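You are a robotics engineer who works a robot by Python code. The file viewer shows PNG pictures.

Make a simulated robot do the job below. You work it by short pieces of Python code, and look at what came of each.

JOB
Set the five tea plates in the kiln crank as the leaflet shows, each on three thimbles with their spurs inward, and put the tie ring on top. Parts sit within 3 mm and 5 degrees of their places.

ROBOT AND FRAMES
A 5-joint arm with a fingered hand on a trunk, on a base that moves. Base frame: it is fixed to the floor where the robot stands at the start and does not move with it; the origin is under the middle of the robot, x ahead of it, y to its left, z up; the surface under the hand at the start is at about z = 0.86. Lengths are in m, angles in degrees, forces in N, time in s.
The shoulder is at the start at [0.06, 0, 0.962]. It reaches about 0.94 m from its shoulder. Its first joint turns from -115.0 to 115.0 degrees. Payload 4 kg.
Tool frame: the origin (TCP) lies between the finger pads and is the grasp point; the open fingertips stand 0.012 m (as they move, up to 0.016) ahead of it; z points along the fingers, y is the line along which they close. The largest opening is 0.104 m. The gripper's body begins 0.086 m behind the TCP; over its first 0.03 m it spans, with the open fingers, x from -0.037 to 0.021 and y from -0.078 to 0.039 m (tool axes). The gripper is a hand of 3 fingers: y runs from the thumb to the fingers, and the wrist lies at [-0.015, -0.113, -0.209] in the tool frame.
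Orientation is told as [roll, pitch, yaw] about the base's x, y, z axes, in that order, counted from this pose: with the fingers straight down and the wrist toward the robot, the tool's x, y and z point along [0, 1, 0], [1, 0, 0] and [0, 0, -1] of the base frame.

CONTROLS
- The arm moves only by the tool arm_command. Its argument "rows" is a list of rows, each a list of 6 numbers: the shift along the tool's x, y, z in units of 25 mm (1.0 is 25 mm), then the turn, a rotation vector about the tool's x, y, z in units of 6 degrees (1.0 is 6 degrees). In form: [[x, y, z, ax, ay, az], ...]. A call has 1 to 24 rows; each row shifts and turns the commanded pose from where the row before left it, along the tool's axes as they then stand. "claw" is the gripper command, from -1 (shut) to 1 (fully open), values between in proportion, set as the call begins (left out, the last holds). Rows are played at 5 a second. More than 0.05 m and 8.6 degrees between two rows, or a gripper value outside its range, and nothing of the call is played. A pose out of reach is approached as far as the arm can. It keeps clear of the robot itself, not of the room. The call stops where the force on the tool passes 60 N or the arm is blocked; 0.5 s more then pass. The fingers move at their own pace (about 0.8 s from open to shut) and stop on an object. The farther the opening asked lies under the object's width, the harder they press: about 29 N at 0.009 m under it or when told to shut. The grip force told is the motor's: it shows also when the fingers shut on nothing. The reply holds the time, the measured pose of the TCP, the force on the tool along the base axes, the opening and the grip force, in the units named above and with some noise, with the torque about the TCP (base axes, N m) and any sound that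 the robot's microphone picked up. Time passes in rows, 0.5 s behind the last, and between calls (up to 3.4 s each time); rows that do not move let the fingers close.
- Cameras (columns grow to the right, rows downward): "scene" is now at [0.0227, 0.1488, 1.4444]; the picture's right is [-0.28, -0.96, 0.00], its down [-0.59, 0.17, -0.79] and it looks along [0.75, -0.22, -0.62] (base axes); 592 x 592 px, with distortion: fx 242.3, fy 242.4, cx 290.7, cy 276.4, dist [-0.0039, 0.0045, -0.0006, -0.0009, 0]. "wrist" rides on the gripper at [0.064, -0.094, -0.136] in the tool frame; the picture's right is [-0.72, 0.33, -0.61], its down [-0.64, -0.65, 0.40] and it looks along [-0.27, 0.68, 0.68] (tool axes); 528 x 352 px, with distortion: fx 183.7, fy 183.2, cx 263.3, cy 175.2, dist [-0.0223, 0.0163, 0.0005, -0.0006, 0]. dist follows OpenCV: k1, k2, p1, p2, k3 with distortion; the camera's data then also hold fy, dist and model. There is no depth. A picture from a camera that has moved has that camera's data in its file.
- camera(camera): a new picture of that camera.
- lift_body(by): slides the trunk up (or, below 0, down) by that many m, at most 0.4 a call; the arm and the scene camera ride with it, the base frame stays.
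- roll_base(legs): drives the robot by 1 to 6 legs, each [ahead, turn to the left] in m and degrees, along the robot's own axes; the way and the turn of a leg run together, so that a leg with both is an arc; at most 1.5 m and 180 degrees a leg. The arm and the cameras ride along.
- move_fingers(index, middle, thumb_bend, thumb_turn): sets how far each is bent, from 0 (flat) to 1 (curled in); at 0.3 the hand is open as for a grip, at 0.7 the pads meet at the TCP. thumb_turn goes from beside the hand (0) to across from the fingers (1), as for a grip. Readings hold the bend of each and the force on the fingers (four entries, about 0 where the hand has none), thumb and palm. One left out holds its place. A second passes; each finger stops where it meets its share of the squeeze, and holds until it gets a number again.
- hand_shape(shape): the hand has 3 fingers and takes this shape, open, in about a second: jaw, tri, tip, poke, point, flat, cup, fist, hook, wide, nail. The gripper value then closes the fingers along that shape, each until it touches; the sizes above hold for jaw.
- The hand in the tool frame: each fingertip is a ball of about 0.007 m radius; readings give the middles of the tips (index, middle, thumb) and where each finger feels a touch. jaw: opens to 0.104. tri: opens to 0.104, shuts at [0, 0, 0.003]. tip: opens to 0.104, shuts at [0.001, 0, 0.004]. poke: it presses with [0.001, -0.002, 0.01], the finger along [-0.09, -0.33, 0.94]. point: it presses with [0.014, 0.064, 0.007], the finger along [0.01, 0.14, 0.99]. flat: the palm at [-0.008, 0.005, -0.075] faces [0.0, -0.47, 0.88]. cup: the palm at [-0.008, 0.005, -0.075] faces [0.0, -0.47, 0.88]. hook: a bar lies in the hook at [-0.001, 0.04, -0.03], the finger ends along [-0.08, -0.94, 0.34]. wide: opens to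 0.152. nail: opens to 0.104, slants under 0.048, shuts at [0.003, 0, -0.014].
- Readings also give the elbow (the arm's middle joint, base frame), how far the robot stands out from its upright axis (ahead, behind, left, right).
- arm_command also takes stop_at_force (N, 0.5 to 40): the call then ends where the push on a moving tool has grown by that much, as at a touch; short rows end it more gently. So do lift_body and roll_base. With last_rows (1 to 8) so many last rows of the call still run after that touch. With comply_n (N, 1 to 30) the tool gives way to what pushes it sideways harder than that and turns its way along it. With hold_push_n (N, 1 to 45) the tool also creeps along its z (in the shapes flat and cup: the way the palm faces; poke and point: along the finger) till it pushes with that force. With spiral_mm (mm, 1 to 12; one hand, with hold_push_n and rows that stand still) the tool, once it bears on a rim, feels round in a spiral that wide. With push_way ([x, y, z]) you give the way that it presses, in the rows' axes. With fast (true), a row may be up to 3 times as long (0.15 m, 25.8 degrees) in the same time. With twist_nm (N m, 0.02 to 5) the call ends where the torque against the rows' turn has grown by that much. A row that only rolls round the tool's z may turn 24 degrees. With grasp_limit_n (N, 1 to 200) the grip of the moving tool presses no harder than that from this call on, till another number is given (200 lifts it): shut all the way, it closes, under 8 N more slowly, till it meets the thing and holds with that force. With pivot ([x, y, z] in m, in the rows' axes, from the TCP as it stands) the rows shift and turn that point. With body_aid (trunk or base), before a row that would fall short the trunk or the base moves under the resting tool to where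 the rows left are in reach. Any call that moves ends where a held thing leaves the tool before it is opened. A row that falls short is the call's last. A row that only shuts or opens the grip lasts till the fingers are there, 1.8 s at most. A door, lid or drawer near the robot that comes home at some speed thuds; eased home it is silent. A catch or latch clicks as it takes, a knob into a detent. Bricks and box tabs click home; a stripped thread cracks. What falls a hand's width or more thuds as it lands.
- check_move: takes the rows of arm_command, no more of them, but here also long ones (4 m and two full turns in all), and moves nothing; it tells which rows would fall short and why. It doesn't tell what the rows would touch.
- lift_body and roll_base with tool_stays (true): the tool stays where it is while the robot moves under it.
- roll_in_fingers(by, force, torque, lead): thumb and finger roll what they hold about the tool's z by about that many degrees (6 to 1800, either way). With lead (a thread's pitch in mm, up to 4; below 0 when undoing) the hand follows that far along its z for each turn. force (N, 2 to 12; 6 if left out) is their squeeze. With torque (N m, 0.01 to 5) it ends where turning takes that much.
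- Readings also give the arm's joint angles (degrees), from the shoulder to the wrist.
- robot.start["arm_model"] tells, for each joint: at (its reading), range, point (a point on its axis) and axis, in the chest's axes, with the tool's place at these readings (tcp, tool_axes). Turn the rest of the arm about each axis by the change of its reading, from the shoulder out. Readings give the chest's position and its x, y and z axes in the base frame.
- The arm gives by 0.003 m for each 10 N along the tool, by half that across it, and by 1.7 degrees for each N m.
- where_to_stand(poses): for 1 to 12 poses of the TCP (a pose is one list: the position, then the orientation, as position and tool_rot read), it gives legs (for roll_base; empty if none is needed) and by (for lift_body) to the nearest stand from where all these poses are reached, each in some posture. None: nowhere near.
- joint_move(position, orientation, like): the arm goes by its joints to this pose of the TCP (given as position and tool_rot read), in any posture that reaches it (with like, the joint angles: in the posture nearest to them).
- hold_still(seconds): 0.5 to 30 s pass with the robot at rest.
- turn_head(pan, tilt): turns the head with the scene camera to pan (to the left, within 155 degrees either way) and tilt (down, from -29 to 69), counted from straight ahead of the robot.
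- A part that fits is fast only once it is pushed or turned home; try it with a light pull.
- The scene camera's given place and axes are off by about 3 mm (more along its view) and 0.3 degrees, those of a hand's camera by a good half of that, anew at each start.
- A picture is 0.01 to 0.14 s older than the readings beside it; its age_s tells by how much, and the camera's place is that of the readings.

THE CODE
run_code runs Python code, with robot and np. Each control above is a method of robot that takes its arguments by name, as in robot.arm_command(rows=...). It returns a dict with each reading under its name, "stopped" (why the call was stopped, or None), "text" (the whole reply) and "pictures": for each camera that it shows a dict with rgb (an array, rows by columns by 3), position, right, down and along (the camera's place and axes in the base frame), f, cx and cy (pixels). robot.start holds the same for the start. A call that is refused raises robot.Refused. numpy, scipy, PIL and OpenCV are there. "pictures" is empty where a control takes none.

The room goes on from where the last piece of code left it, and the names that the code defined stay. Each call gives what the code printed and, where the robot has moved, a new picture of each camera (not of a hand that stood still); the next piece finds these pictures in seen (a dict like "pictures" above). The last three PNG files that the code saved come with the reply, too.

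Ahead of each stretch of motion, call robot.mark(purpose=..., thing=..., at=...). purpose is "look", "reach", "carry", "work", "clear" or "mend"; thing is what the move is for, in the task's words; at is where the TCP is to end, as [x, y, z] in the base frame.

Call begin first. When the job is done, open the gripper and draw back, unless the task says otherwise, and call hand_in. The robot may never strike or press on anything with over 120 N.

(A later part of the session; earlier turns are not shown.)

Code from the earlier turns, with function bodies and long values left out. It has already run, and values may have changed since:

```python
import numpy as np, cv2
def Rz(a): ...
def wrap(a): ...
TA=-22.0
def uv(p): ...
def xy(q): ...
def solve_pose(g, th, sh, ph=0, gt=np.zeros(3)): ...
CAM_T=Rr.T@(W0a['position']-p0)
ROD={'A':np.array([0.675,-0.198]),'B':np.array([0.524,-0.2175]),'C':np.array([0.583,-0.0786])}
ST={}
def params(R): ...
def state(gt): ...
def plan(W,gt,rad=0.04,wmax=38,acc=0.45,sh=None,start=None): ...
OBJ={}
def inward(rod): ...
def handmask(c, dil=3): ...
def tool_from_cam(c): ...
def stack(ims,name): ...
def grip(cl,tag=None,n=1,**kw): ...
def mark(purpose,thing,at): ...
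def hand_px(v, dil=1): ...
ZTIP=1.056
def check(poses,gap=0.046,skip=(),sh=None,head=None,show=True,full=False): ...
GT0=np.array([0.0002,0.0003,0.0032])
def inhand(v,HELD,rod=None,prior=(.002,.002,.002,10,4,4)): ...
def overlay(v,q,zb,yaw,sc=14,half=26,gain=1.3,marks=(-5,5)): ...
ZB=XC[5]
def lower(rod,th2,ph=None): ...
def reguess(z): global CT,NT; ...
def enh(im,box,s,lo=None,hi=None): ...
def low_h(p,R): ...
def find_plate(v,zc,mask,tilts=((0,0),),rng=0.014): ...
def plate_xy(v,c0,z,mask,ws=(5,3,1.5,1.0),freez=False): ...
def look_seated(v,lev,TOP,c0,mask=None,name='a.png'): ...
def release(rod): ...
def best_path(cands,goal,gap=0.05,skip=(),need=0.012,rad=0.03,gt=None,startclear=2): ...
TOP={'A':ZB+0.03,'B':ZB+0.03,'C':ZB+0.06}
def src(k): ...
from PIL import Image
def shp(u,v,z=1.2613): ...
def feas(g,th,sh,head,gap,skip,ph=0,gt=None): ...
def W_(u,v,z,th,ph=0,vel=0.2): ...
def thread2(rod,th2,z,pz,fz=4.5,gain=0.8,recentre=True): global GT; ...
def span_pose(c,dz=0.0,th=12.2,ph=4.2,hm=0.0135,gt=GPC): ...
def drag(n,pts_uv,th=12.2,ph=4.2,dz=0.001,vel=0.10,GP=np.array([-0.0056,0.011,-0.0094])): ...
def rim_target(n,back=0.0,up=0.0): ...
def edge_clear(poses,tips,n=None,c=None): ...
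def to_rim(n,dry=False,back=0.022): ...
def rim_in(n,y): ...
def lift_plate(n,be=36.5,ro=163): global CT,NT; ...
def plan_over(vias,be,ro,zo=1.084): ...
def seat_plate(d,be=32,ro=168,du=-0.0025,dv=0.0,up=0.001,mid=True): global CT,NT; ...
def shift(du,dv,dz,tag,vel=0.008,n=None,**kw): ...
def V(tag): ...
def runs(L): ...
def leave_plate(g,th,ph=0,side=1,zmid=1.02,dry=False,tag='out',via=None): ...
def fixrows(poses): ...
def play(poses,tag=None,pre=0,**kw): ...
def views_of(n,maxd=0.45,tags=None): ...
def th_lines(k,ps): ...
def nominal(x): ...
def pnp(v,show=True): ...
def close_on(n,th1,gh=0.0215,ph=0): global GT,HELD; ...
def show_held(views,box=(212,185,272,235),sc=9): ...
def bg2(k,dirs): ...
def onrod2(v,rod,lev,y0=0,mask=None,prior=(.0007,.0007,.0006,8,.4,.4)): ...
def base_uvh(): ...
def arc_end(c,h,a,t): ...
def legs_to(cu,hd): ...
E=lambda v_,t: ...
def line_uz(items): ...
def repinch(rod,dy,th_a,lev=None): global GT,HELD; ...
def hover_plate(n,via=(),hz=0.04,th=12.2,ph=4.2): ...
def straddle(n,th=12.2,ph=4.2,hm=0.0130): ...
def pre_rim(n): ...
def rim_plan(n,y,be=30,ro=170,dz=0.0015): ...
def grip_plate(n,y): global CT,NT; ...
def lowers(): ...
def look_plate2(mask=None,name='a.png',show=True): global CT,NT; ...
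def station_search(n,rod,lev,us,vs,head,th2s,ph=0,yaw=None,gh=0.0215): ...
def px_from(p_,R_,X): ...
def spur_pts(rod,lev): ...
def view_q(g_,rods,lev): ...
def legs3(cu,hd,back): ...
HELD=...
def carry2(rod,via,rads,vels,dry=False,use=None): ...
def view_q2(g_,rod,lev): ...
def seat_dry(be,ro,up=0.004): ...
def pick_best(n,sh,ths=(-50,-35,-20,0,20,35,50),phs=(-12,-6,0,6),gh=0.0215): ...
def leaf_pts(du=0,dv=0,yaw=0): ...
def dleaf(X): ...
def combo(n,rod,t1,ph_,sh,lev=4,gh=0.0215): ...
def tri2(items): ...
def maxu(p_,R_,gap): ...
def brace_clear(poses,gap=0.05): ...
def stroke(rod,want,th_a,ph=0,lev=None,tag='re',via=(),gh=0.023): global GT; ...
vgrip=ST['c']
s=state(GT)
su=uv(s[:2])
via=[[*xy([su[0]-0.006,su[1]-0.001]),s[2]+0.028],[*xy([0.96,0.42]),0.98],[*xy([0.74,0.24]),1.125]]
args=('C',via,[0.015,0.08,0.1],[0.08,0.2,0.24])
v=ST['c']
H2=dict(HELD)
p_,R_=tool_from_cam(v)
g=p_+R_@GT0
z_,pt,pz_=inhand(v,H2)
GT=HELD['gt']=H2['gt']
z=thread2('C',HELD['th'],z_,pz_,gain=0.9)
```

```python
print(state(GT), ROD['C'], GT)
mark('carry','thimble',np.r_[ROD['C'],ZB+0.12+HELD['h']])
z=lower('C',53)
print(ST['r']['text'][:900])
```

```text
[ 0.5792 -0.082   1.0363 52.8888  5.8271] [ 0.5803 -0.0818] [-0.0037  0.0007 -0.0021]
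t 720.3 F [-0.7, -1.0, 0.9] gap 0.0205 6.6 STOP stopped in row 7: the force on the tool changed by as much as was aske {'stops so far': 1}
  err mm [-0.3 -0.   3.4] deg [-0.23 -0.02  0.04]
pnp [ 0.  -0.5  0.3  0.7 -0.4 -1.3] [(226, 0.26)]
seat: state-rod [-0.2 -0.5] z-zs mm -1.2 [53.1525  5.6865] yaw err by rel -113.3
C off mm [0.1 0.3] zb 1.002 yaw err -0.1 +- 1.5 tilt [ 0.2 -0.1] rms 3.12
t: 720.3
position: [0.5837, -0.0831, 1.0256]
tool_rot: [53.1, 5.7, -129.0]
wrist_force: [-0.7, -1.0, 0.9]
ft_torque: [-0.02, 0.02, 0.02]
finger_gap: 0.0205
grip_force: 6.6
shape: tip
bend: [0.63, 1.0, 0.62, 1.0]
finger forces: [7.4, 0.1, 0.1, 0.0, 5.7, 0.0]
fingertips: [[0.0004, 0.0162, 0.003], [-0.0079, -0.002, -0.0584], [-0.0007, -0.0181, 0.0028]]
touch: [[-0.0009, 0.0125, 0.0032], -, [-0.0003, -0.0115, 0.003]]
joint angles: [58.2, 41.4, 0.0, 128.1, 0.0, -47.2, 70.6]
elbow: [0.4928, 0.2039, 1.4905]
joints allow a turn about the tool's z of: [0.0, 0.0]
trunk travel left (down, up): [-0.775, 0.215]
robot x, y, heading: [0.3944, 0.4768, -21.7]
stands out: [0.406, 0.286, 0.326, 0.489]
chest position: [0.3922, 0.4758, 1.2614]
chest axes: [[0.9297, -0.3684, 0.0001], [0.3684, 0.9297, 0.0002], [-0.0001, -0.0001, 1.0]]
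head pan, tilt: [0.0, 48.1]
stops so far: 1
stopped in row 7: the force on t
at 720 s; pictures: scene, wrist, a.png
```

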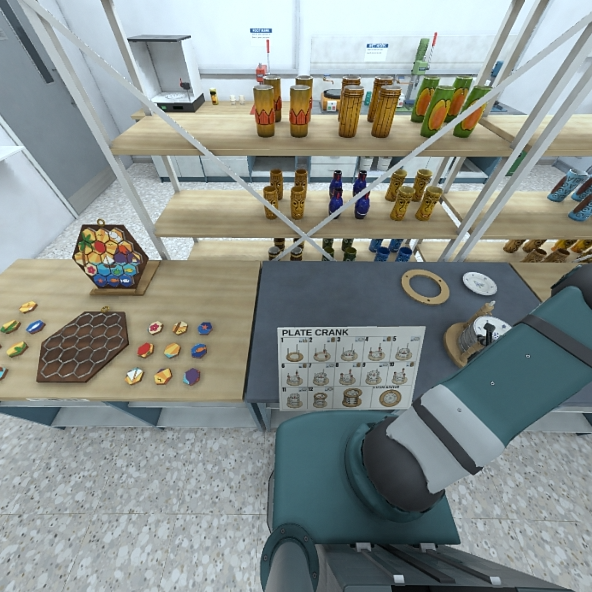

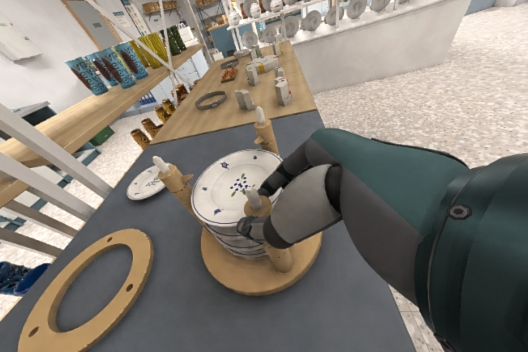

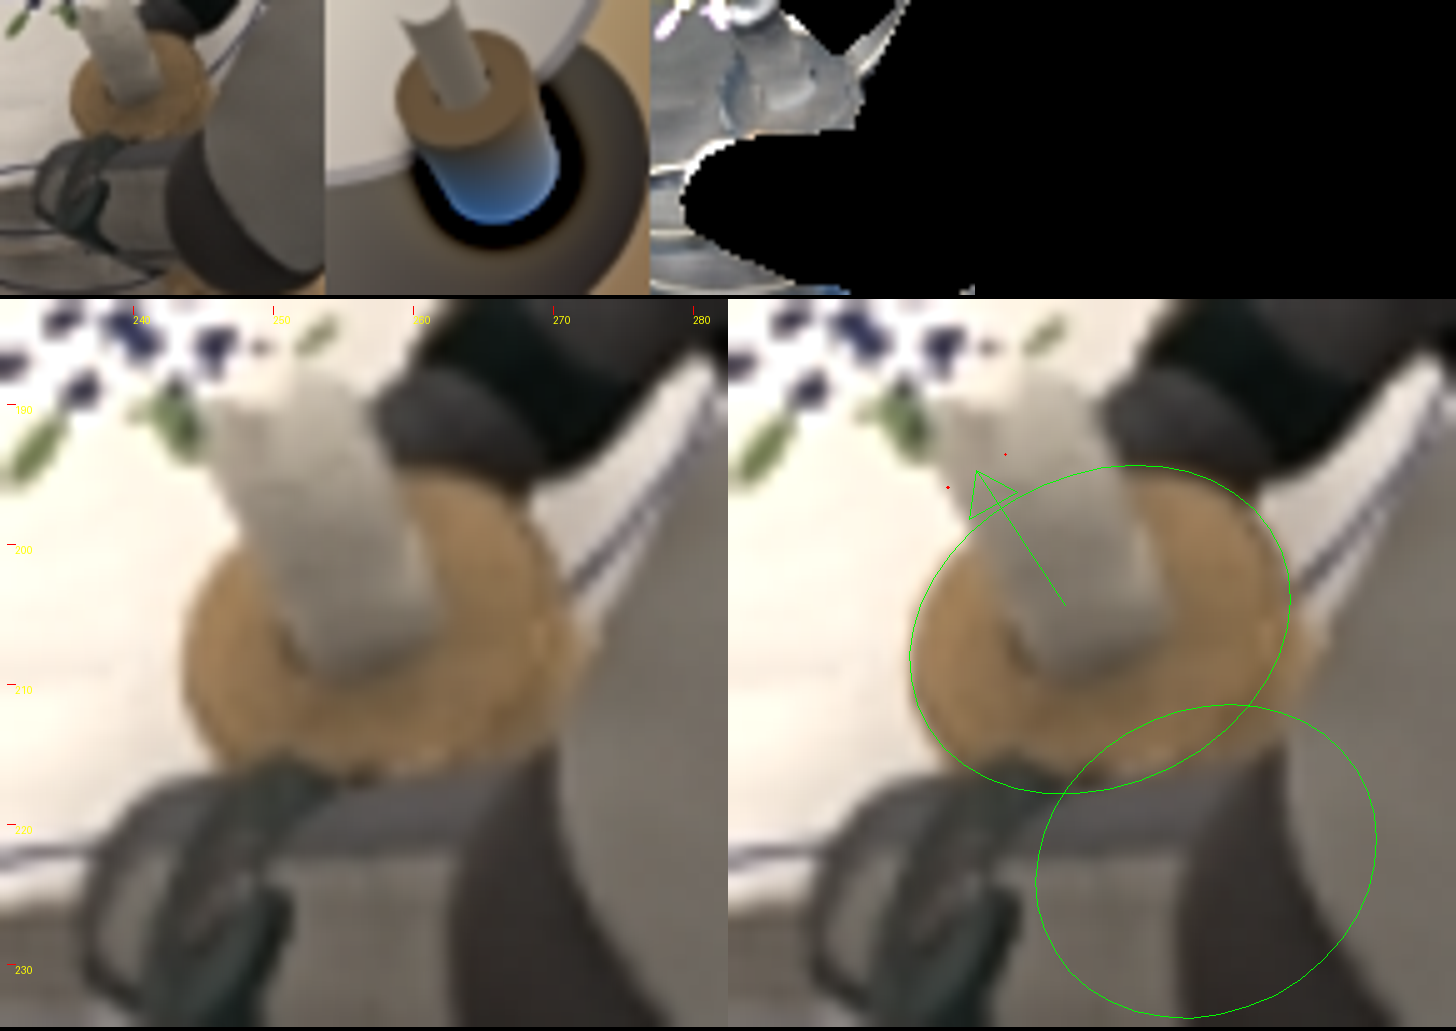

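```python
release('C'); TOP['C']=ZB+0.15
v=ST['c']; v['use']=[n for n in('ring','P5') if n in OBJ]; v['mask']=handmask(v,4); pnp(v)
zf,pt=onrod2(v,'C',4,y0=-115,prior=(.0007,.0007,.0006,15,.4,.4))
stack([pt.show(),overlay(v,ROD['C'],ZB+0.12,zf[3])],'a.png')
print(state(GT0),GT0)
```

```text
gap 0.0503 [0.0, 0.1, 0.1, 0.1, 0.0, 0.0]
pnp [ 0.1 -0.2  0.2  0.3  0.3 -0.8] [(228, 0.27)]
relC4 C off [0.4 0.3] dz -0.7 yaw err -113.3 +- 8.1 [0.3 0. ] 2.4
[ 0.5858 -0.0856  1.0233 53.1704  5.791 ] [0.0002 0.0003 0.0032]
at 722 s; pictures: scene, wrist, a.png
```

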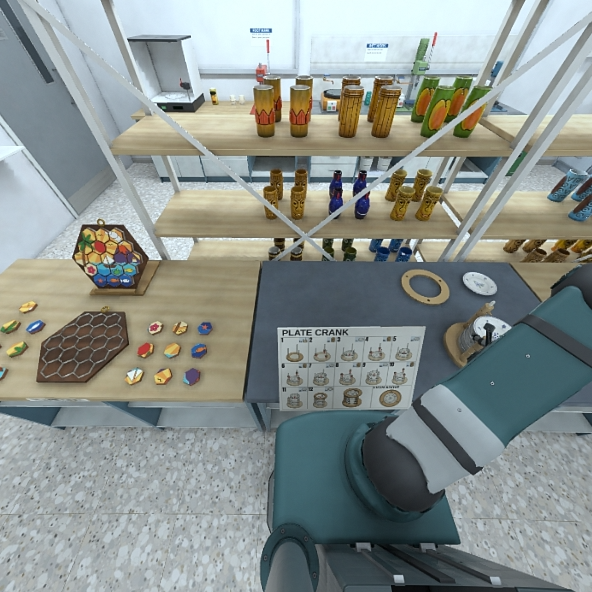

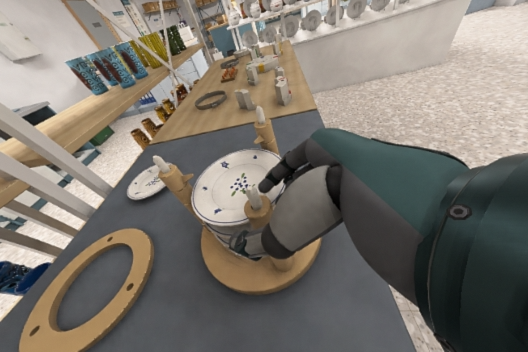

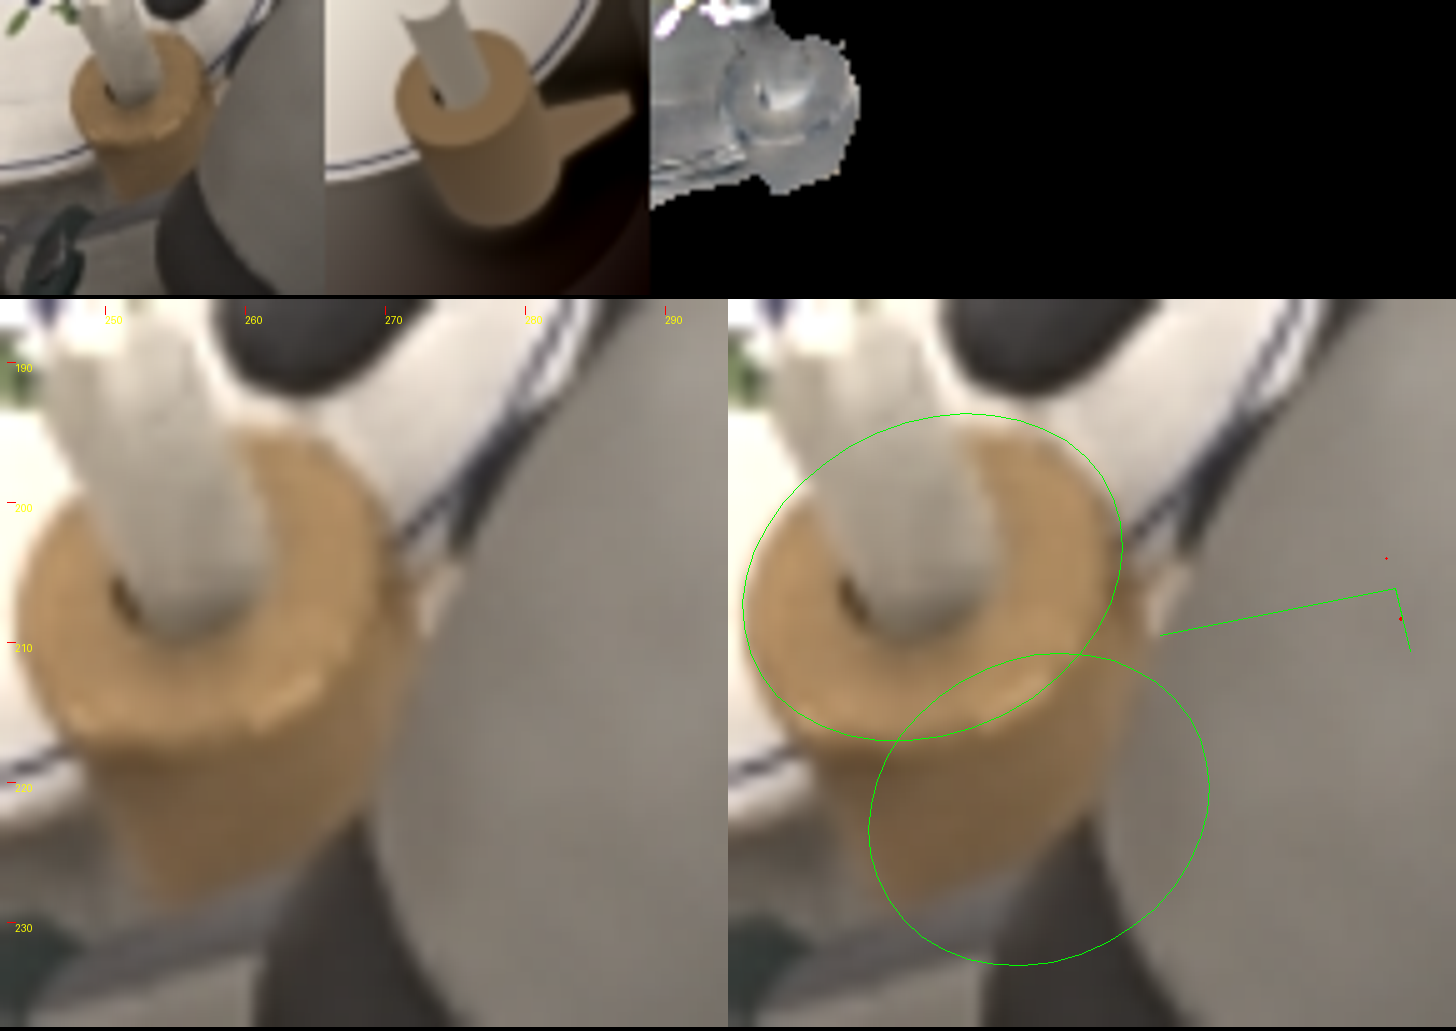

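```python
q=ROD['C']; zg=ZB+0.12+0.0245
for th,ph in [(60,0),(55,0),(55,6),(60,8),(40,0),(20,0),(0,0),(-20,0),(-40,0),(-60,0),(-70,0),(-76,0),(-60,-8),(-60,8),(-70,8),(-70,-8),(-66,15),(-66,-15)]:
    print(th,ph,[ (round(f_[0]*1000,1),f_[1],round(f_[2],1)) for f_ in [feas([*q,zg+dz],th,ST['sh'],ST['head'],0.026,['sC'],ph=ph) for dz in (0,0.008)]])
```

```text
60 0 [(np.float64(6.7), 'rodC:ftip', np.float64(-107.3)), (np.float64(6.7), 'rodC:ftip', np.float64(-107.3))]
55 0 [(np.float64(6.7), 'rodC:ftip', np.float64(-105.7)), (np.float64(6.7), 'rodC:ftip', np.float64(-105.7))]
55 6 [(np.float64(6.6), 'rodC:ftip', np.float64(-108.2)), (np.float64(6.6), 'rodC:ftip', np.float64(-108.2))]
60 8 [(np.float64(6.5), 'rodC:ftip', np.float64(-110.2)), (np.float64(6.5), 'rodC:ftip', np.float64(-110.2))]
40 0 [(np.float64(6.7), 'rodC:ftip', np.float64(-98.6)), (np.float64(6.7), 'rodC:ftip', np.float64(-98.6))]
20 0 [(np.float64(6.7), 'rodC:ftip', np.float64(-81.9)), (np.float64(6.7), 'rodC:ftip', np.float64(-81.9))]
0 0 [(np.float64(3.4), 'rodC:mid', np.float64(-55.7)), (np.float64(6.7), 'rodC:ftip', np.float64(-55.7))]
-20 0 [(np.float64(3.3), 'rodC:mid', np.float64(-29.1)), (np.float64(6.7), 'rodC:ftip', np.float64(-29.1))]
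-40 0 [(np.float64(6.7), 'rodC:ftip', np.float64(-11.5)), (np.float64(6.7), 'rodC:ftip', np.float64(-11.5))]
-60 0 [(np.float64(6.7), 'rodC:ftip', np.float64(-2.1)), (np.float64(6.7), 'rodC:ftip', np.float64(-2.1))]
-70 0 [(np.float64(6.7), 'rodC:ftip', np.float64(0.6)), (np.float64(6.7), 'rodC:ftip', np.float64(0.6))]
-76 0 [(np.float64(6.7), 'rodC:ftip', np.float64(1.6)), (np.float64(6.7), 'rodC:ftip', np.float64(1.6))]
-60 -8 [(np.float64(6.5), 'rodC:ftip', np.float64(-4.6)), (np.float64(6.5), 'rodC:ftip', np.float64(-4.6))]
-60 8 [(np.float64(6.5), 'rodC:ftip', np.float64(1.3)), (np.float64(6.5), 'rodC:ftip', np.float64(1.3))]
-70 8 [(np.float64(6.5), 'rodC:ftip', np.float64(2.9)), (np.float64(6.5), 'rodC:ftip', np.float64(2.9))]
-70 -8 [(np.float64(6.5), 'rodC:ftip', np.float64(-1.2)), (np.float64(6.5), 'rodC:ftip', np.float64(-1.2))]
-66 15 [(np.float64(6.1), 'rodC:ftip', np.float64(5.4)), (np.float64(6.1), 'rodC:ftip', np.float64(5.4))]
-66 -15 [(np.float64(6.0), 'rodC:ftip', np.float64(-3.8)), (np.float64(6.0), 'rodC:ftip', np.float64(-3.8))]
at 722 s; pictures: none, as the robot has not moved
```

```python
q=ROD['C']; zg=ZB+0.12+0.0235
mv=plan([[*q,zg,55,0,0.04]],GT0,wmax=25,rad=0.012); c_=check(mv,0.05); print(c_)
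assert c_[0]>0.004 and c_[1]>1
mark('reach','thimble',mv[-1][0]); r=play(mv+[mv[-1]],'reC4a',stop_at_force=4); assert r['stopped'] is None
v=ST['c']; v['use']=[n for n in('ring','P5') if n in OBJ]; v['mask']=handmask(v,4); pnp(v)
p_,R_=tool_from_cam(v); off=Rz(-params(R_)[0])[:2,:2]@((p_+R_@GT0)[:2]-q); print('pinch-rod along/across mm',(off*1000).round(1), 'state',state(GT0))
zf,pt=onrod2(v,'C',4,y0=-113,prior=(.0007,.0007,.0006,15,.4,.4))
if abs(off[1])<0.0019 and abs(off[0])<0.003:
    grip(-1,'regripC4a',grasp_limit_n=5); yw=params(ST['R'])[0]; s=state(GT0); GT=ST['R'].T@(np.r_[q,s[2]]-ST['p']); print('GT',GT,ST['r']['finger_gap'],ST['r']['finger forces'])
    W=[[*q,s[2]+0.003,30,0,0.02],[*q,s[2]+0.007,10,0,0.02],[*q,s[2]+0.007,-20,0,0.02],[*q,s[2]+0.001,-50,0,0.02]]
    poses=plan(W,GT,wmax=24,rad=0.001); c_=check(poses,0.026,skip=['sC']); print(c_,len(poses),[round(params(R_)[0]-TA,1) for p_,R_ in poses])
```

```text
3 rows; joint margins [ 53.  60.  17.  59. 102.] | clear: sC 10(ftip@0) rodC 19(ftip@0) pl 21(ftip@0) sB 85(finger@0) leaf 89(wrist@2)
(np.float64(0.009567246106984222), np.float64(17.064598143010244))
t 722.8 F [-0.5, -0.3, 0.0] gap 0.0503 0.1  {'stops so far': 1}
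  err mm [ 1.1  0.9 -0.2] deg [-0.13  0.27  0.31]
pnp [-0.6 -0.4 -0.   1.   0.6 -1.2] [(222, 0.28)]
pinch-rod along/across mm [-0.7  0.1] state [ 0.5808 -0.0813  1.0252 54.8016 -0.244 ]
reC4a C off [0.4 0.4] dz -0.4 yaw err -114.5 +- 2.1 [0.3 0.1] 2.5
t 724.7 stop None p [0.579, -0.0801, 1.0274] [54.8, -0.3, -127.3] F [-1.1, -1.3, 0.5] [-0.03, 0.01, -0.01] gap 0.0206 5.6
  tips [[0.0001, 0.0178, 0.0039], [-0.0088, -0.0036, -0.0516], [0.0001, -0.0192, 0.0034]] ff [5.6, 0.1, 0.0, 0.1, 4.0, 0.0]
GT [-0.      0.0015  0.0029] 0.0206 [5.6, 0.1, 0.0, 0.1, 4.0, 0.0]
32 rows; joint margins [ 54.  51.  17.  62. 107.] | clear: rodC 6(ftip@21) pl 25(ftip@0) leaf 61(cam@31) sA 85(finger@19) sB 86(finger@7)
(np.float64(0.005547591214709522), np.float64(17.19414818196654)) 32 [np.float64(-104.7), np.float64(-102.9), np.float64(-100.8), np.float64(-98.5), np.float64(-95.9), np.float64(-93.1), np.float64(-90.1), np.float64(-86.9), np.float64(-83.5), np.float64(-80.0), np.float64(-76.4), np.float64(-72.7), np.float64(-68.9), np.float64(-65.1), np.float64(-61.2), np.float64(-57.4), np.float64(-53.5), np.float64(-49.6), np.float64(-45.7), np.float64(-41.8), np.float64(-38.1), np.float64(-34.3), np.float64(-30.7), np.float64(-27.1), np.float64(-23.7), np.float64(-20.4), np.float64(-17.3), np.float64(-14.4), np.float64(-11.7), np.float64(-9.2), np.float64(-7.0), np.float64(-6.0)]
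at 725 s; pictures: scene, wrist
```

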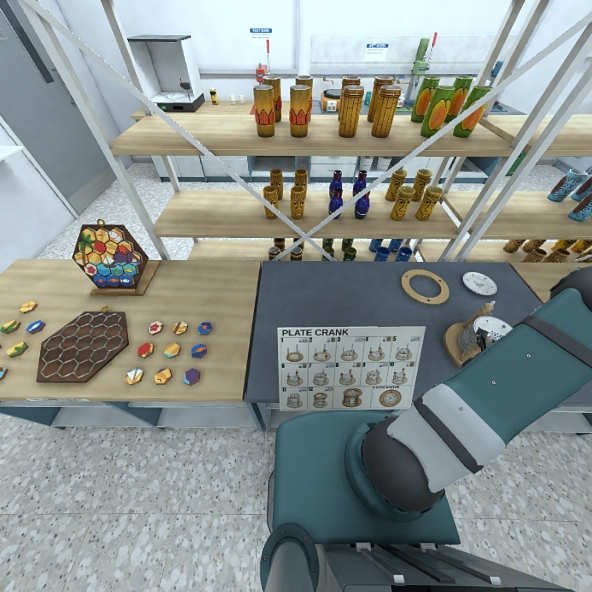

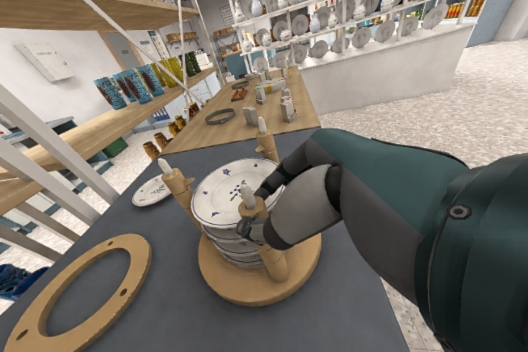

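```python
mark('work','thimble',poses[-1][0]); r=play(poses+[poses[-1]],'turnC4a',stop_at_force=7); print('turned',round(params(ST['R'])[0]-yw,1), state(GT), r['finger forces'])
v=ST['c']; v['use']=[n for n in('ring','P5') if n in OBJ]; v['mask']=handmask(v,4); pnp(v)
zf,pt=onrod2(v,'C',4,y0=-22,prior=(.0007,.0007,.002,15,.4,.4))
stack([pt.show(),overlay(v,ROD['C'],zf[2],zf[3])],'a.png')
```

```text
t 728.6 F [0.9, -2.3, 0.1] gap 0.0234 4.5  {'stops so far': 1}
t 731.9 F [2.3, -1.3, 1.3] gap 0.0237 4.8  {'stops so far': 1}
  err mm [ 0.3 -1.3 -0.5] deg [ 0.3  -0.14 -0.23]
turned 99.1 [  0.5806  -0.0831   1.0257 -49.6674   0.0244] [5.6, 0.0, 0.0, 0.1, 3.4, 0.0]
pnp [-0.4  0.5  0.4 -0.1 -0.8  1.4] [(201, 0.26)]
turnC4a C off [-0.2  0.1] dz 0.0 yaw err -22.0 +- 14.4 [-0.1  0. ] 4.2
at 732 s; pictures: scene, wrist, a.png
```

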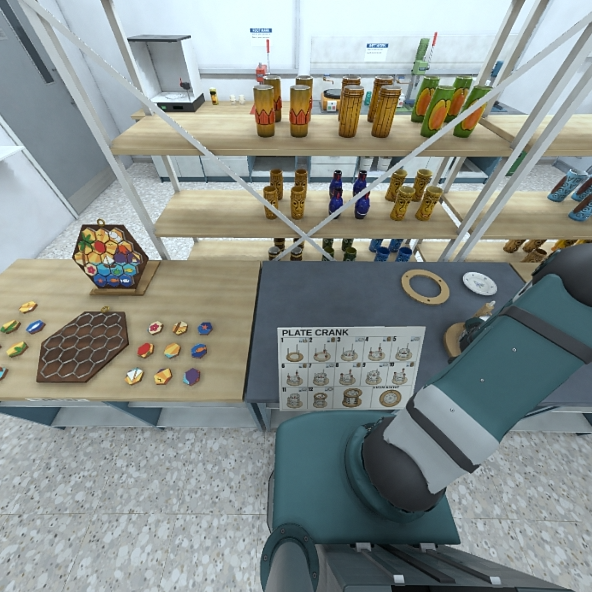

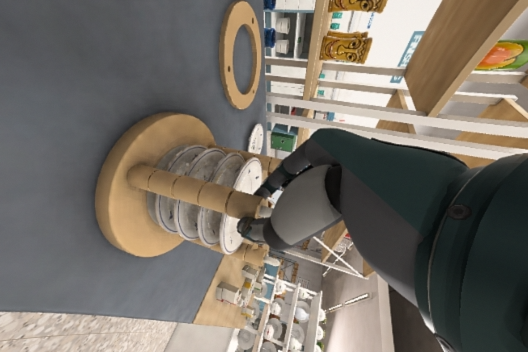

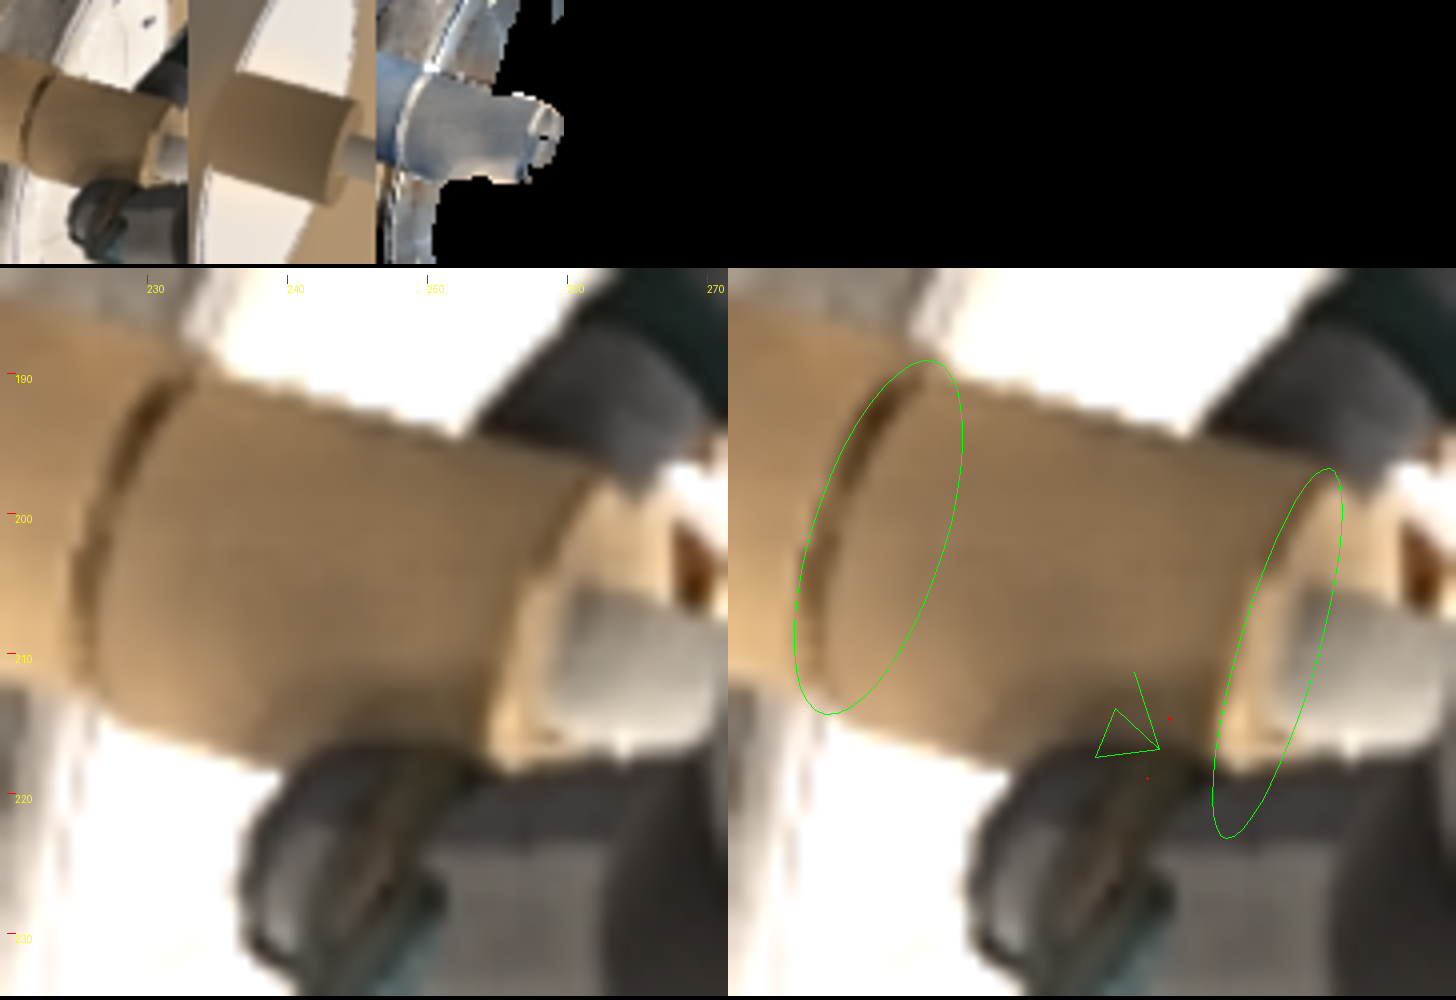

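```python
release('C')
v=ST['c']; hm=hand_px(v)
from scipy.ndimage import distance_transform_edt
dist=distance_transform_edt(~hm)
q=ROD['C']
for th in (-40,-30,-20,-10,0,10,20,30,40,50,55):
    p_,R_,yw_,al=solve_pose(np.r_[q,ZB+0.12+0.025],th,ST['sh'],0,GT0); out=[]
    for e in (-25,-18):
        a=np.radians(inward('C')+e); X=np.array([[*(q+r_*np.array([np.cos(a),np.sin(a)])),ZB+0.12+0.017] for r_ in (0.018,0.029)]+[[*q,ZB+0.15]]); P2=px_from(p_,R_,X)
        out.append((P2.round(0).astype(int).tolist(),[round(float(dist[int(k[1]),int(k[0])])) for k in P2]))
    print(th,'rel',round(float(wrap(inward('C')-20-yw_))),out)
Image.fromarray(np.where(hm[...,None],v['rgb']//2,v['rgb']).astype(np.uint8)).resize((1056,704)).save('a.png')
```

```text
gap 0.0491 [0.0, 0.0, 0.0, 0.0, 0.1, 0.0]
-40 rel -69 [([[253, 215], [256, 219], [260, 211]], [7, 4, 4]), ([[254, 213], [257, 216], [260, 211]], [9, 5, 4])]
-30 rel -61 [([[257, 214], [261, 217], [260, 210]], [6, 1, 4]), ([[257, 212], [262, 214], [260, 210]], [6, 2, 4])]
-20 rel -51 [([[260, 212], [266, 213], [260, 210]], [4, 0, 5]), ([[260, 210], [266, 210], [260, 210]], [5, 0, 5])]
-10 rel -39 [([[262, 209], [268, 208], [259, 209]], [4, 0, 5]), ([[261, 207], [268, 205], [259, 209]], [4, 0, 5])]
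0 rel -25 [([[263, 205], [269, 202], [259, 209]], [4, 0, 7]), ([[262, 204], [267, 199], [259, 209]], [5, 1, 7])]
10 rel -11 [([[262, 202], [267, 197], [258, 208]], [6, 1, 8]), ([[260, 201], [265, 195], [258, 208]], [5, 1, 8])]
20 rel 2 [([[260, 201], [264, 194], [257, 208]], [4, 0, 8]), ([[258, 200], [261, 192], [257, 208]], [3, 0, 8])]
30 rel 11 [([[259, 200], [261, 192], [256, 207]], [4, 0, 9]), ([[257, 200], [258, 192], [256, 207]], [3, 0, 9])]
40 rel 18 [([[258, 200], [259, 193], [255, 207]], [4, 0, 10]), ([[256, 200], [256, 193], [255, 207]], [4, 0, 10])]
50 rel 23 [([[258, 201], [258, 194], [255, 207]], [5, 0, 10]), ([[256, 202], [255, 194], [255, 207]], [5, 0, 10])]
55 rel 25 [([[258, 202], [258, 194], [254, 207]], [5, 0, 10]), ([[256, 202], [255, 195], [254, 207]], [6, 1, 10])]
at 733 s; pictures: scene, wrist, a.png
```

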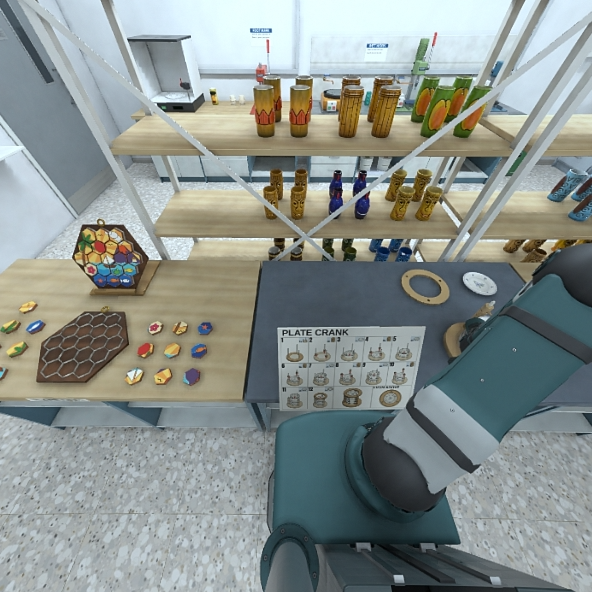

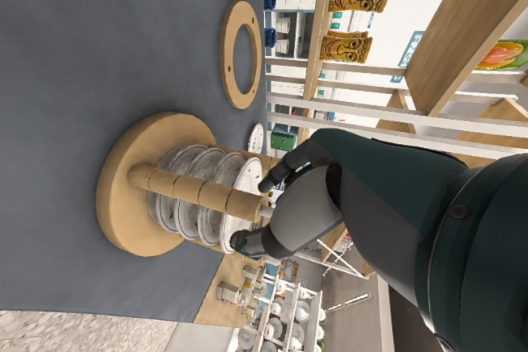

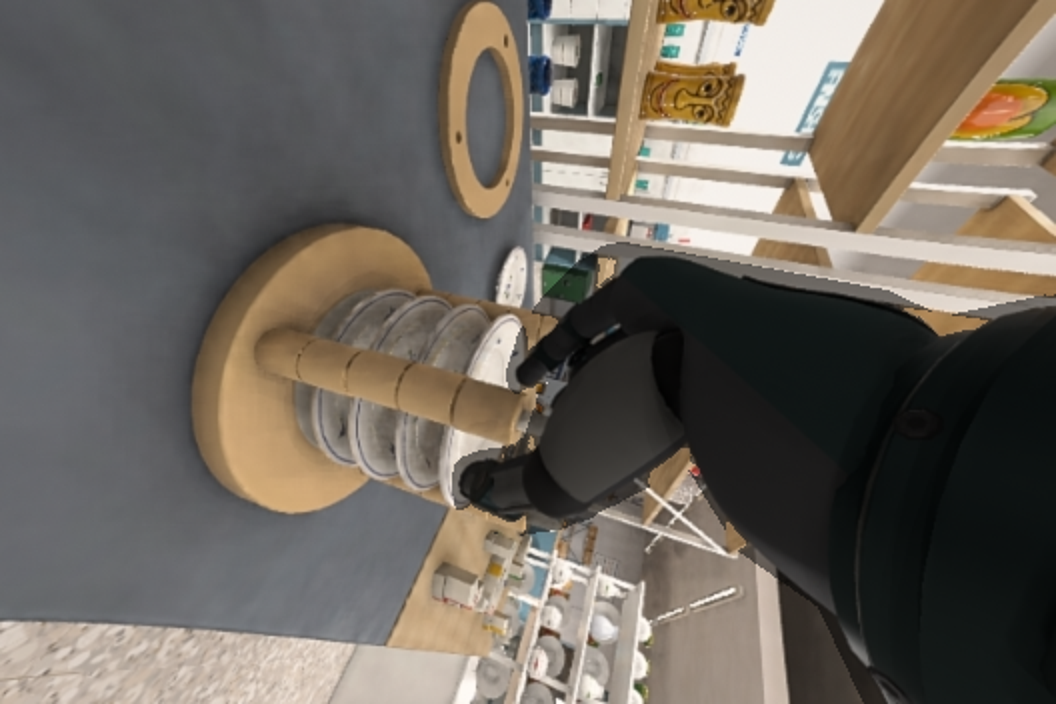

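```python
q=ROD['C']; qu=uv(q)
for th in (-20,-10,0,10,20):
  for du,dv,dz in ((0,0,0.03),(0,0,0.045),(0.01,-0.01,0.04),(0.02,-0.02,0.04),(0.0,-0.02,0.04),(0.02,0,0.04)):
    g=np.r_[xy(qu+[du,dv]),ZB+0.12+0.025+dz]
    p_,R_,yw_,al=solve_pose(g,th,ST['sh'],0,GT0)
    a=np.radians(inward('C')-22); X=np.array([[*(q+r_*np.array([np.cos(a),np.sin(a)])),ZB+0.12+0.017] for r_ in (0.018,0.029)]+[[*q,ZB+0.15],[*q,ZTIP]]); P2=px_from(p_,R_,X)
    dd=X[2]-(p_+R_@CAM_T); f_=feas(g,th,ST['sh'],ST['head'],0.05,[])
    print(th,(du,dv,dz),P2.round(0).astype(int).tolist(),[round(float(dist[int(k[1]),int(k[0])])) for k in P2],'az-spur',round(float(wrap(np.degrees(np.arctan2(dd[1],dd[0])-a)))),'dep',round(np.degrees(np.arcsin(-dd[2]/np.linalg.norm(dd)))),round(np.linalg.norm(dd),3),round(f_[0]*1000),f_[1])
```

```text
-20 (0, 0, 0.03) [[239, 213], [245, 213], [236, 211], [255, 210]] [13, 12, 14, 10] az-spur 5 dep 43 0.196 19 rodC:ftip
-20 (0, 0, 0.045) [[229, 213], [236, 213], [226, 212], [243, 211]] [15, 13, 18, 14] az-spur 5 dep 46 0.207 23 rodC:ftip
-20 (0.01, -0.01, 0.04) [[225, 220], [232, 220], [221, 220], [239, 219]] [10, 7, 13, 6] az-spur 2 dep 47 0.195 10 rodC:ttip
-20 (0.02, -0.02, 0.04) [[217, 228], [225, 228], [212, 229], [230, 229]] [12, 5, 16, 1] az-spur -2 dep 50 0.187 4 rodC:ttip
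-20 (0.0, -0.02, 0.04) [[220, 210], [227, 210], [215, 209], [233, 207]] [22, 18, 26, 19] az-spur 6 dep 49 0.19 18 rodC:ttip
-20 (0.02, 0, 0.04) [[230, 231], [237, 231], [227, 231], [244, 231]] [0, 0, 1, 0] az-spur -1 dep 46 0.201 9 rodC:ttip
-10 (0, 0, 0.03) [[243, 213], [250, 211], [239, 214], [255, 210]] [12, 13, 12, 10] az-spur -1 dep 49 0.198 19 rodC:ftip
-10 (0, 0, 0.045) [[235, 214], [242, 213], [230, 216], [245, 213]] [12, 12, 13, 12] az-spur -1 dep 52 0.21 23 rodC:ftip
-10 (0.01, -0.01, 0.04) [[232, 223], [239, 221], [226, 226], [241, 223]] [5, 4, 6, 3] az-spur -5 dep 54 0.199 9 rodC:ttip
-10 (0.02, -0.02, 0.04) [[226, 233], [233, 231], [219, 237], [234, 235]] [2, 0, 8, 0] az-spur -10 dep 56 0.194 3 rodC:ttip
-10 (0.0, -0.02, 0.04) [[224, 215], [231, 213], [217, 217], [232, 213]] [15, 15, 18, 14] az-spur -1 dep 56 0.194 14 rodC:ttip
-10 (0.02, 0, 0.04) [[239, 231], [246, 229], [235, 234], [250, 232]] [0, 0, 0, 0] az-spur -9 dep 51 0.205 12 rodC:ttip
0 (0, 0, 0.03) [[247, 212], [253, 208], [242, 216], [255, 210]] [12, 12, 9, 10] az-spur -7 dep 55 0.2 19 rodC:ftip
0 (0, 0, 0.045) [[240, 215], [246, 211], [235, 220], [246, 214]] [10, 13, 7, 10] az-spur -7 dep 57 0.212 23 rodC:ftip
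0 (0.01, -0.01, 0.04) [[239, 225], [245, 221], [233, 231], [246, 226]] [1, 4, 0, 0] az-spur -12 dep 59 0.203 10 rodC:ttip
0 (0.02, -0.02, 0.04) [[235, 237], [242, 232], [229, 244], [242, 240]] [0, 0, 0, 0] az-spur -18 dep 61 0.199 3 rodC:ttip
0 (0.0, -0.02, 0.04) [[229, 220], [236, 216], [222, 226], [233, 220]] [9, 11, 9, 7] az-spur -8 dep 61 0.198 10 rodC:ttip
0 (0.02, 0, 0.04) [[249, 230], [255, 226], [244, 236], [257, 232]] [0, 0, 0, 0] az-spur -15 dep 56 0.209 16 rodC:ttip
10 (0, 0, 0.03) [[249, 212], [254, 206], [245, 219], [255, 210]] [11, 10, 6, 9] az-spur -9 dep 59 0.201 19 rodC:ftip
10 (0, 0, 0.045) [[244, 216], [249, 211], [240, 223], [249, 216]] [8, 13, 2, 9] az-spur -9 dep 61 0.214 23 rodC:ftip
10 (0.01, -0.01, 0.04) [[246, 226], [251, 220], [241, 235], [251, 228]] [0, 3, 0, 0] az-spur -15 dep 63 0.205 11 rodC:ttip
10 (0.02, -0.02, 0.04) [[245, 239], [251, 232], [240, 249], [250, 243]] [0, 0, 0, 0] az-spur -22 dep 65 0.202 6 rodC:ttip
10 (0.0, -0.02, 0.04) [[234, 225], [240, 218], [228, 234], [237, 226]] [3, 7, 0, 0] az-spur -11 dep 65 0.201 7 rodC:ttip
10 (0.02, 0, 0.04) [[256, 228], [261, 222], [253, 236], [263, 230]] [0, 0, 0, 0] az-spur -18 dep 60 0.211 20 rodC:ttip
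20 (0, 0, 0.03) [[252, 213], [255, 206], [249, 221], [255, 210]] [11, 9, 4, 9] az-spur -7 dep 61 0.202 19 rodC:ftip
20 (0, 0, 0.045) [[248, 218], [252, 211], [245, 226], [251, 217]] [6, 12, 0, 6] az-spur -7 dep 63 0.215 23 rodC:ftip
20 (0.01, -0.01, 0.04) [[252, 227], [255, 220], [249, 237], [256, 228]] [0, 3, 0, 0] az-spur -13 dep 65 0.206 13 rodC:ttip
20 (0.02, -0.02, 0.04) [[255, 239], [258, 231], [252, 251], [259, 243]] [0, 0, 0, 0] az-spur -20 dep 67 0.203 10 rodC:ttip
20 (0.0, -0.02, 0.04) [[240, 229], [244, 221], [236, 239], [242, 231]] [0, 3, 0, 0] az-spur -8 dep 68 0.202 5 rodC:ttip
20 (0.02, 0, 0.04) [[263, 226], [266, 219], [261, 235], [269, 227]] [0, 1, 0, 0] az-spur -17 dep 62 0.211 24 rodC:ttip
at 733 s; pictures: none, as the robot has not moved
```

```python
def los(cam,X,q,zb):
    t=np.linspace(0.0,0.3,120)[1:]; out=[]
    for x in X:
        P_=x+t[:,None]*(cam-x); r_=np.linalg.norm(P_[:,:2]-q,axis=1)
        d1=np.where(P_[:,2]<zb+0.03,r_-0.0125,1).min(); d2=np.where(P_[:,2]<ZTIP,r_-0.005,1).min(); out.append(min(d1,d2))
    return np.array(out)
def view_search(rod,lev,errs,ths,dus,dvs,dzs,ph=0,top=12,need=0.008):
    q=ROD[rod]; qu=uv(q); zb=ZB+0.03*lev; out=[]
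    for th in ths:
      for du in dus:
        for dv in dvs:
          for dz in dzs:
            g=np.r_[xy(qu+[du,dv]),zb+0.025+dz]
            try: p_,R_,yw_,al=solve_pose(g,th,ST['sh'],ph,GT0)
            except Exception: continue
            cam=p_+R_@CAM_T; sc=1; ds=99
            for e in errs:
                a=np.radians(inward(rod)+e); X=np.array([[*(q+r_*np.array([np.cos(a),np.sin(a)])),zb+0.017] for r_ in (0.023,0.029)])
                sc=min(sc,los(cam,X,q,zb).min()); P2=px_from(p_,R_,np.vstack([X,[*q,zb+0.03]])); ds=min(ds,min(dist[int(np.clip(k[1],0,351)),int(np.clip(k[0],0,527))] for k in P2))
            if sc>0.002 and ds>8:
                dd=np.r_[q,zb+0.02]-cam; out.append((round(float(np.linalg.norm([du,dv,dz])),3),th,du,dv,dz,round(sc*1000,1),round(ds),round(float(wrap(np.degrees(np.arctan2(dd[1],dd[0]))-inward(rod)))),round(np.degrees(np.arcsin(-dd[2]/np.linalg.norm(dd)))),round(float(np.linalg.norm(dd)),3)))
    out.sort(); n=0
    for o in out:
        f_=feas(np.r_[xy(qu+o[2:4]),zb+0.025+o[4]],o[1],ST['sh'],ST['head'],0.05,[],ph=ph)
        if f_[0]>need: print(o,round(f_[0]*1000),f_[1]); n+=1
        if n>=top: break
view_search('C',4,(-28,-15),(-30,-20,-10,0,10,20,30,40,50),np.arange(-0.06,0.061,0.02).round(2),np.arange(-0.06,0.061,0.02).round(2),(0.0,0.02,0.04,0.06),top=25)
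```

```text
(0.057, 40, np.float64(-0.04), np.float64(-0.04), 0.0, np.float64(2.7), 18, 12, 61, 0.174) 11 sC:ttip
(0.06, 30, np.float64(-0.04), np.float64(-0.04), 0.02, np.float64(2.3), 19, 7, 68, 0.19) 20 sC:ttip
(0.06, 40, np.float64(-0.04), np.float64(-0.04), 0.02, np.float64(3.3), 12, 12, 64, 0.191) 17 sC:ttip
(0.063, 10, np.float64(-0.02), np.float64(-0.06), 0.0, np.float64(2.3), 19, -18, 74, 0.159) 18 sC:ttip
(0.063, 20, np.float64(-0.02), np.float64(-0.06), 0.0, np.float64(3.9), 11, -9, 76, 0.162) 13 sC:ttip
(0.066, 10, np.float64(-0.02), np.float64(-0.06), 0.02, np.float64(4.1), 20, -18, 76, 0.178) 23 sC:ttip
(0.066, 20, np.float64(-0.02), np.float64(-0.06), 0.02, np.float64(5.4), 12, -9, 78, 0.181) 18 sC:ttip
(0.066, 30, np.float64(-0.06), np.float64(-0.02), 0.02, np.float64(2.6), 39, 9, 61, 0.202) 38 sC:ttip
(0.066, 40, np.float64(-0.06), np.float64(-0.02), 0.02, np.float64(2.0), 29, 12, 57, 0.205) 34 sC:ttip
(0.069, 20, np.float64(-0.04), np.float64(-0.04), 0.04, np.float64(2.9), 25, 0, 72, 0.207) 31 rodC:ttip
(0.069, 30, np.float64(-0.04), np.float64(-0.04), 0.04, np.float64(3.3), 16, 7, 70, 0.209) 26 rodC:ttip
(0.072, 0, np.float64(0.0), np.float64(-0.06), 0.04, np.float64(2.8), 20, -34, 73, 0.192) 25 rodC:ttip
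(0.072, 10, np.float64(-0.04), np.float64(-0.06), 0.0, np.float64(2.2), 41, 2, 72, 0.16) 27 pl:ftip
(0.072, 10, np.float64(0.0), np.float64(-0.06), 0.04, np.float64(5.7), 10, -40, 77, 0.197) 20 rodC:ttip
(0.072, 20, np.float64(-0.06), np.float64(-0.04), 0.0, np.float64(3.0), 52, 12, 65, 0.174) 39 sC:ttip
(0.072, 20, np.float64(-0.04), np.float64(-0.06), 0.0, np.float64(4.2), 32, 11, 73, 0.164) 28 sC:ttip
(0.072, 30, np.float64(-0.06), np.float64(-0.04), 0.0, np.float64(3.4), 44, 17, 62, 0.177) 34 sC:ttip
(0.072, 30, np.float64(-0.04), np.float64(-0.06), 0.0, np.float64(4.9), 25, 18, 71, 0.166) 23 sC:ttip
(0.072, 40, np.float64(-0.06), np.float64(-0.04), 0.0, np.float64(2.6), 38, 19, 58, 0.18) 30 sC:ttip
(0.072, 40, np.float64(-0.04), np.float64(-0.06), 0.0, np.float64(4.3), 21, 22, 65, 0.167) 21 sC:ttip
(0.072, 50, np.float64(-0.04), np.float64(-0.06), 0.0, np.float64(3.2), 16, 23, 59, 0.167) 19 sC:ttip
(0.075, 0, np.float64(-0.02), np.float64(-0.06), 0.04, np.float64(2.5), 33, -17, 73, 0.192) 37 rodC:ttip
(0.075, 0, np.float64(0.02), np.float64(-0.06), 0.04, np.float64(4.0), 12, -51, 72, 0.193) 22 rodC:ttip
(0.075, 0, np.float64(0.04), np.float64(-0.06), 0.02, np.float64(5.0), 8, -65, 68, 0.177) 19 rodC:thumb
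(0.075, 10, np.float64(-0.04), np.float64(-0.06), 0.02, np.float64(3.8), 39, 2, 74, 0.179) 36 sC:ttip
at 733 s; pictures: none, as the robot has not moved
```

```python
qu=uv(ROD['C']); z0=ZB+0.12+0.025
goal=[W_(qu[0]-0.025,qu[1]-0.062,z0+0.04,10,0,0.14)]
cands=[[W_(qu[0]+a,qu[1]+b_,z0+c,th,0,0.12)] for a in (0,-0.005) for b_ in (0,0.01,0.02) for c in (0.04,0.05) for th in (-45,-35,-25,-10)]
mv=best_path(cands,goal,need=0.010,rad=0.03); c_=check(mv,0.05); assert c_[0]>0.005 and c_[1]>1
mark('look','thimble',mv[-1][0]); r=play(mv+[mv[-1]],'lookC4')
v=ST['c']; v['use']=[n for n in('ring','P5') if n in OBJ]; v['mask']=handmask(v,4); pnp(v)
zf,pt=onrod2(v,'C',4,y0=-22,prior=(.0007,.0007,.0006,15,.4,.4))
stack([pt.show(),overlay(v,ROD['C'],zf[2],zf[3])],'a.png')
```

```text
best 8.5 ('sC', 'ftip') 15 rows [([0.569, 0.142], [1.067, -45.0, 0.0])]
15 rows; joint margins [ 50.  47.  19.  73. 110.] | clear: sC 8(ftip@0) rodC 14(mid@0) pl 33(ftip@0) rodB 45(ftip@14) sB 50(ftip@14)
t 736.9 F [-0.3, 0.0, 0.6] gap 0.0498 0.0  {'stops so far': 1}
  err mm [ 0.1 -0.3  0.8] deg [-0.42 -0.04  0.08]
pnp [ 0.  -0.2 -0.2  0.7  0.3 -1.1] [(196, 0.56)]
lookC4 C off [1.2 0.7] dz 0.1 yaw err -26.0 +- 0.4 [ 2.  -2.2] 5.4
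at 737 s; pictures: scene, wrist, a.png
```

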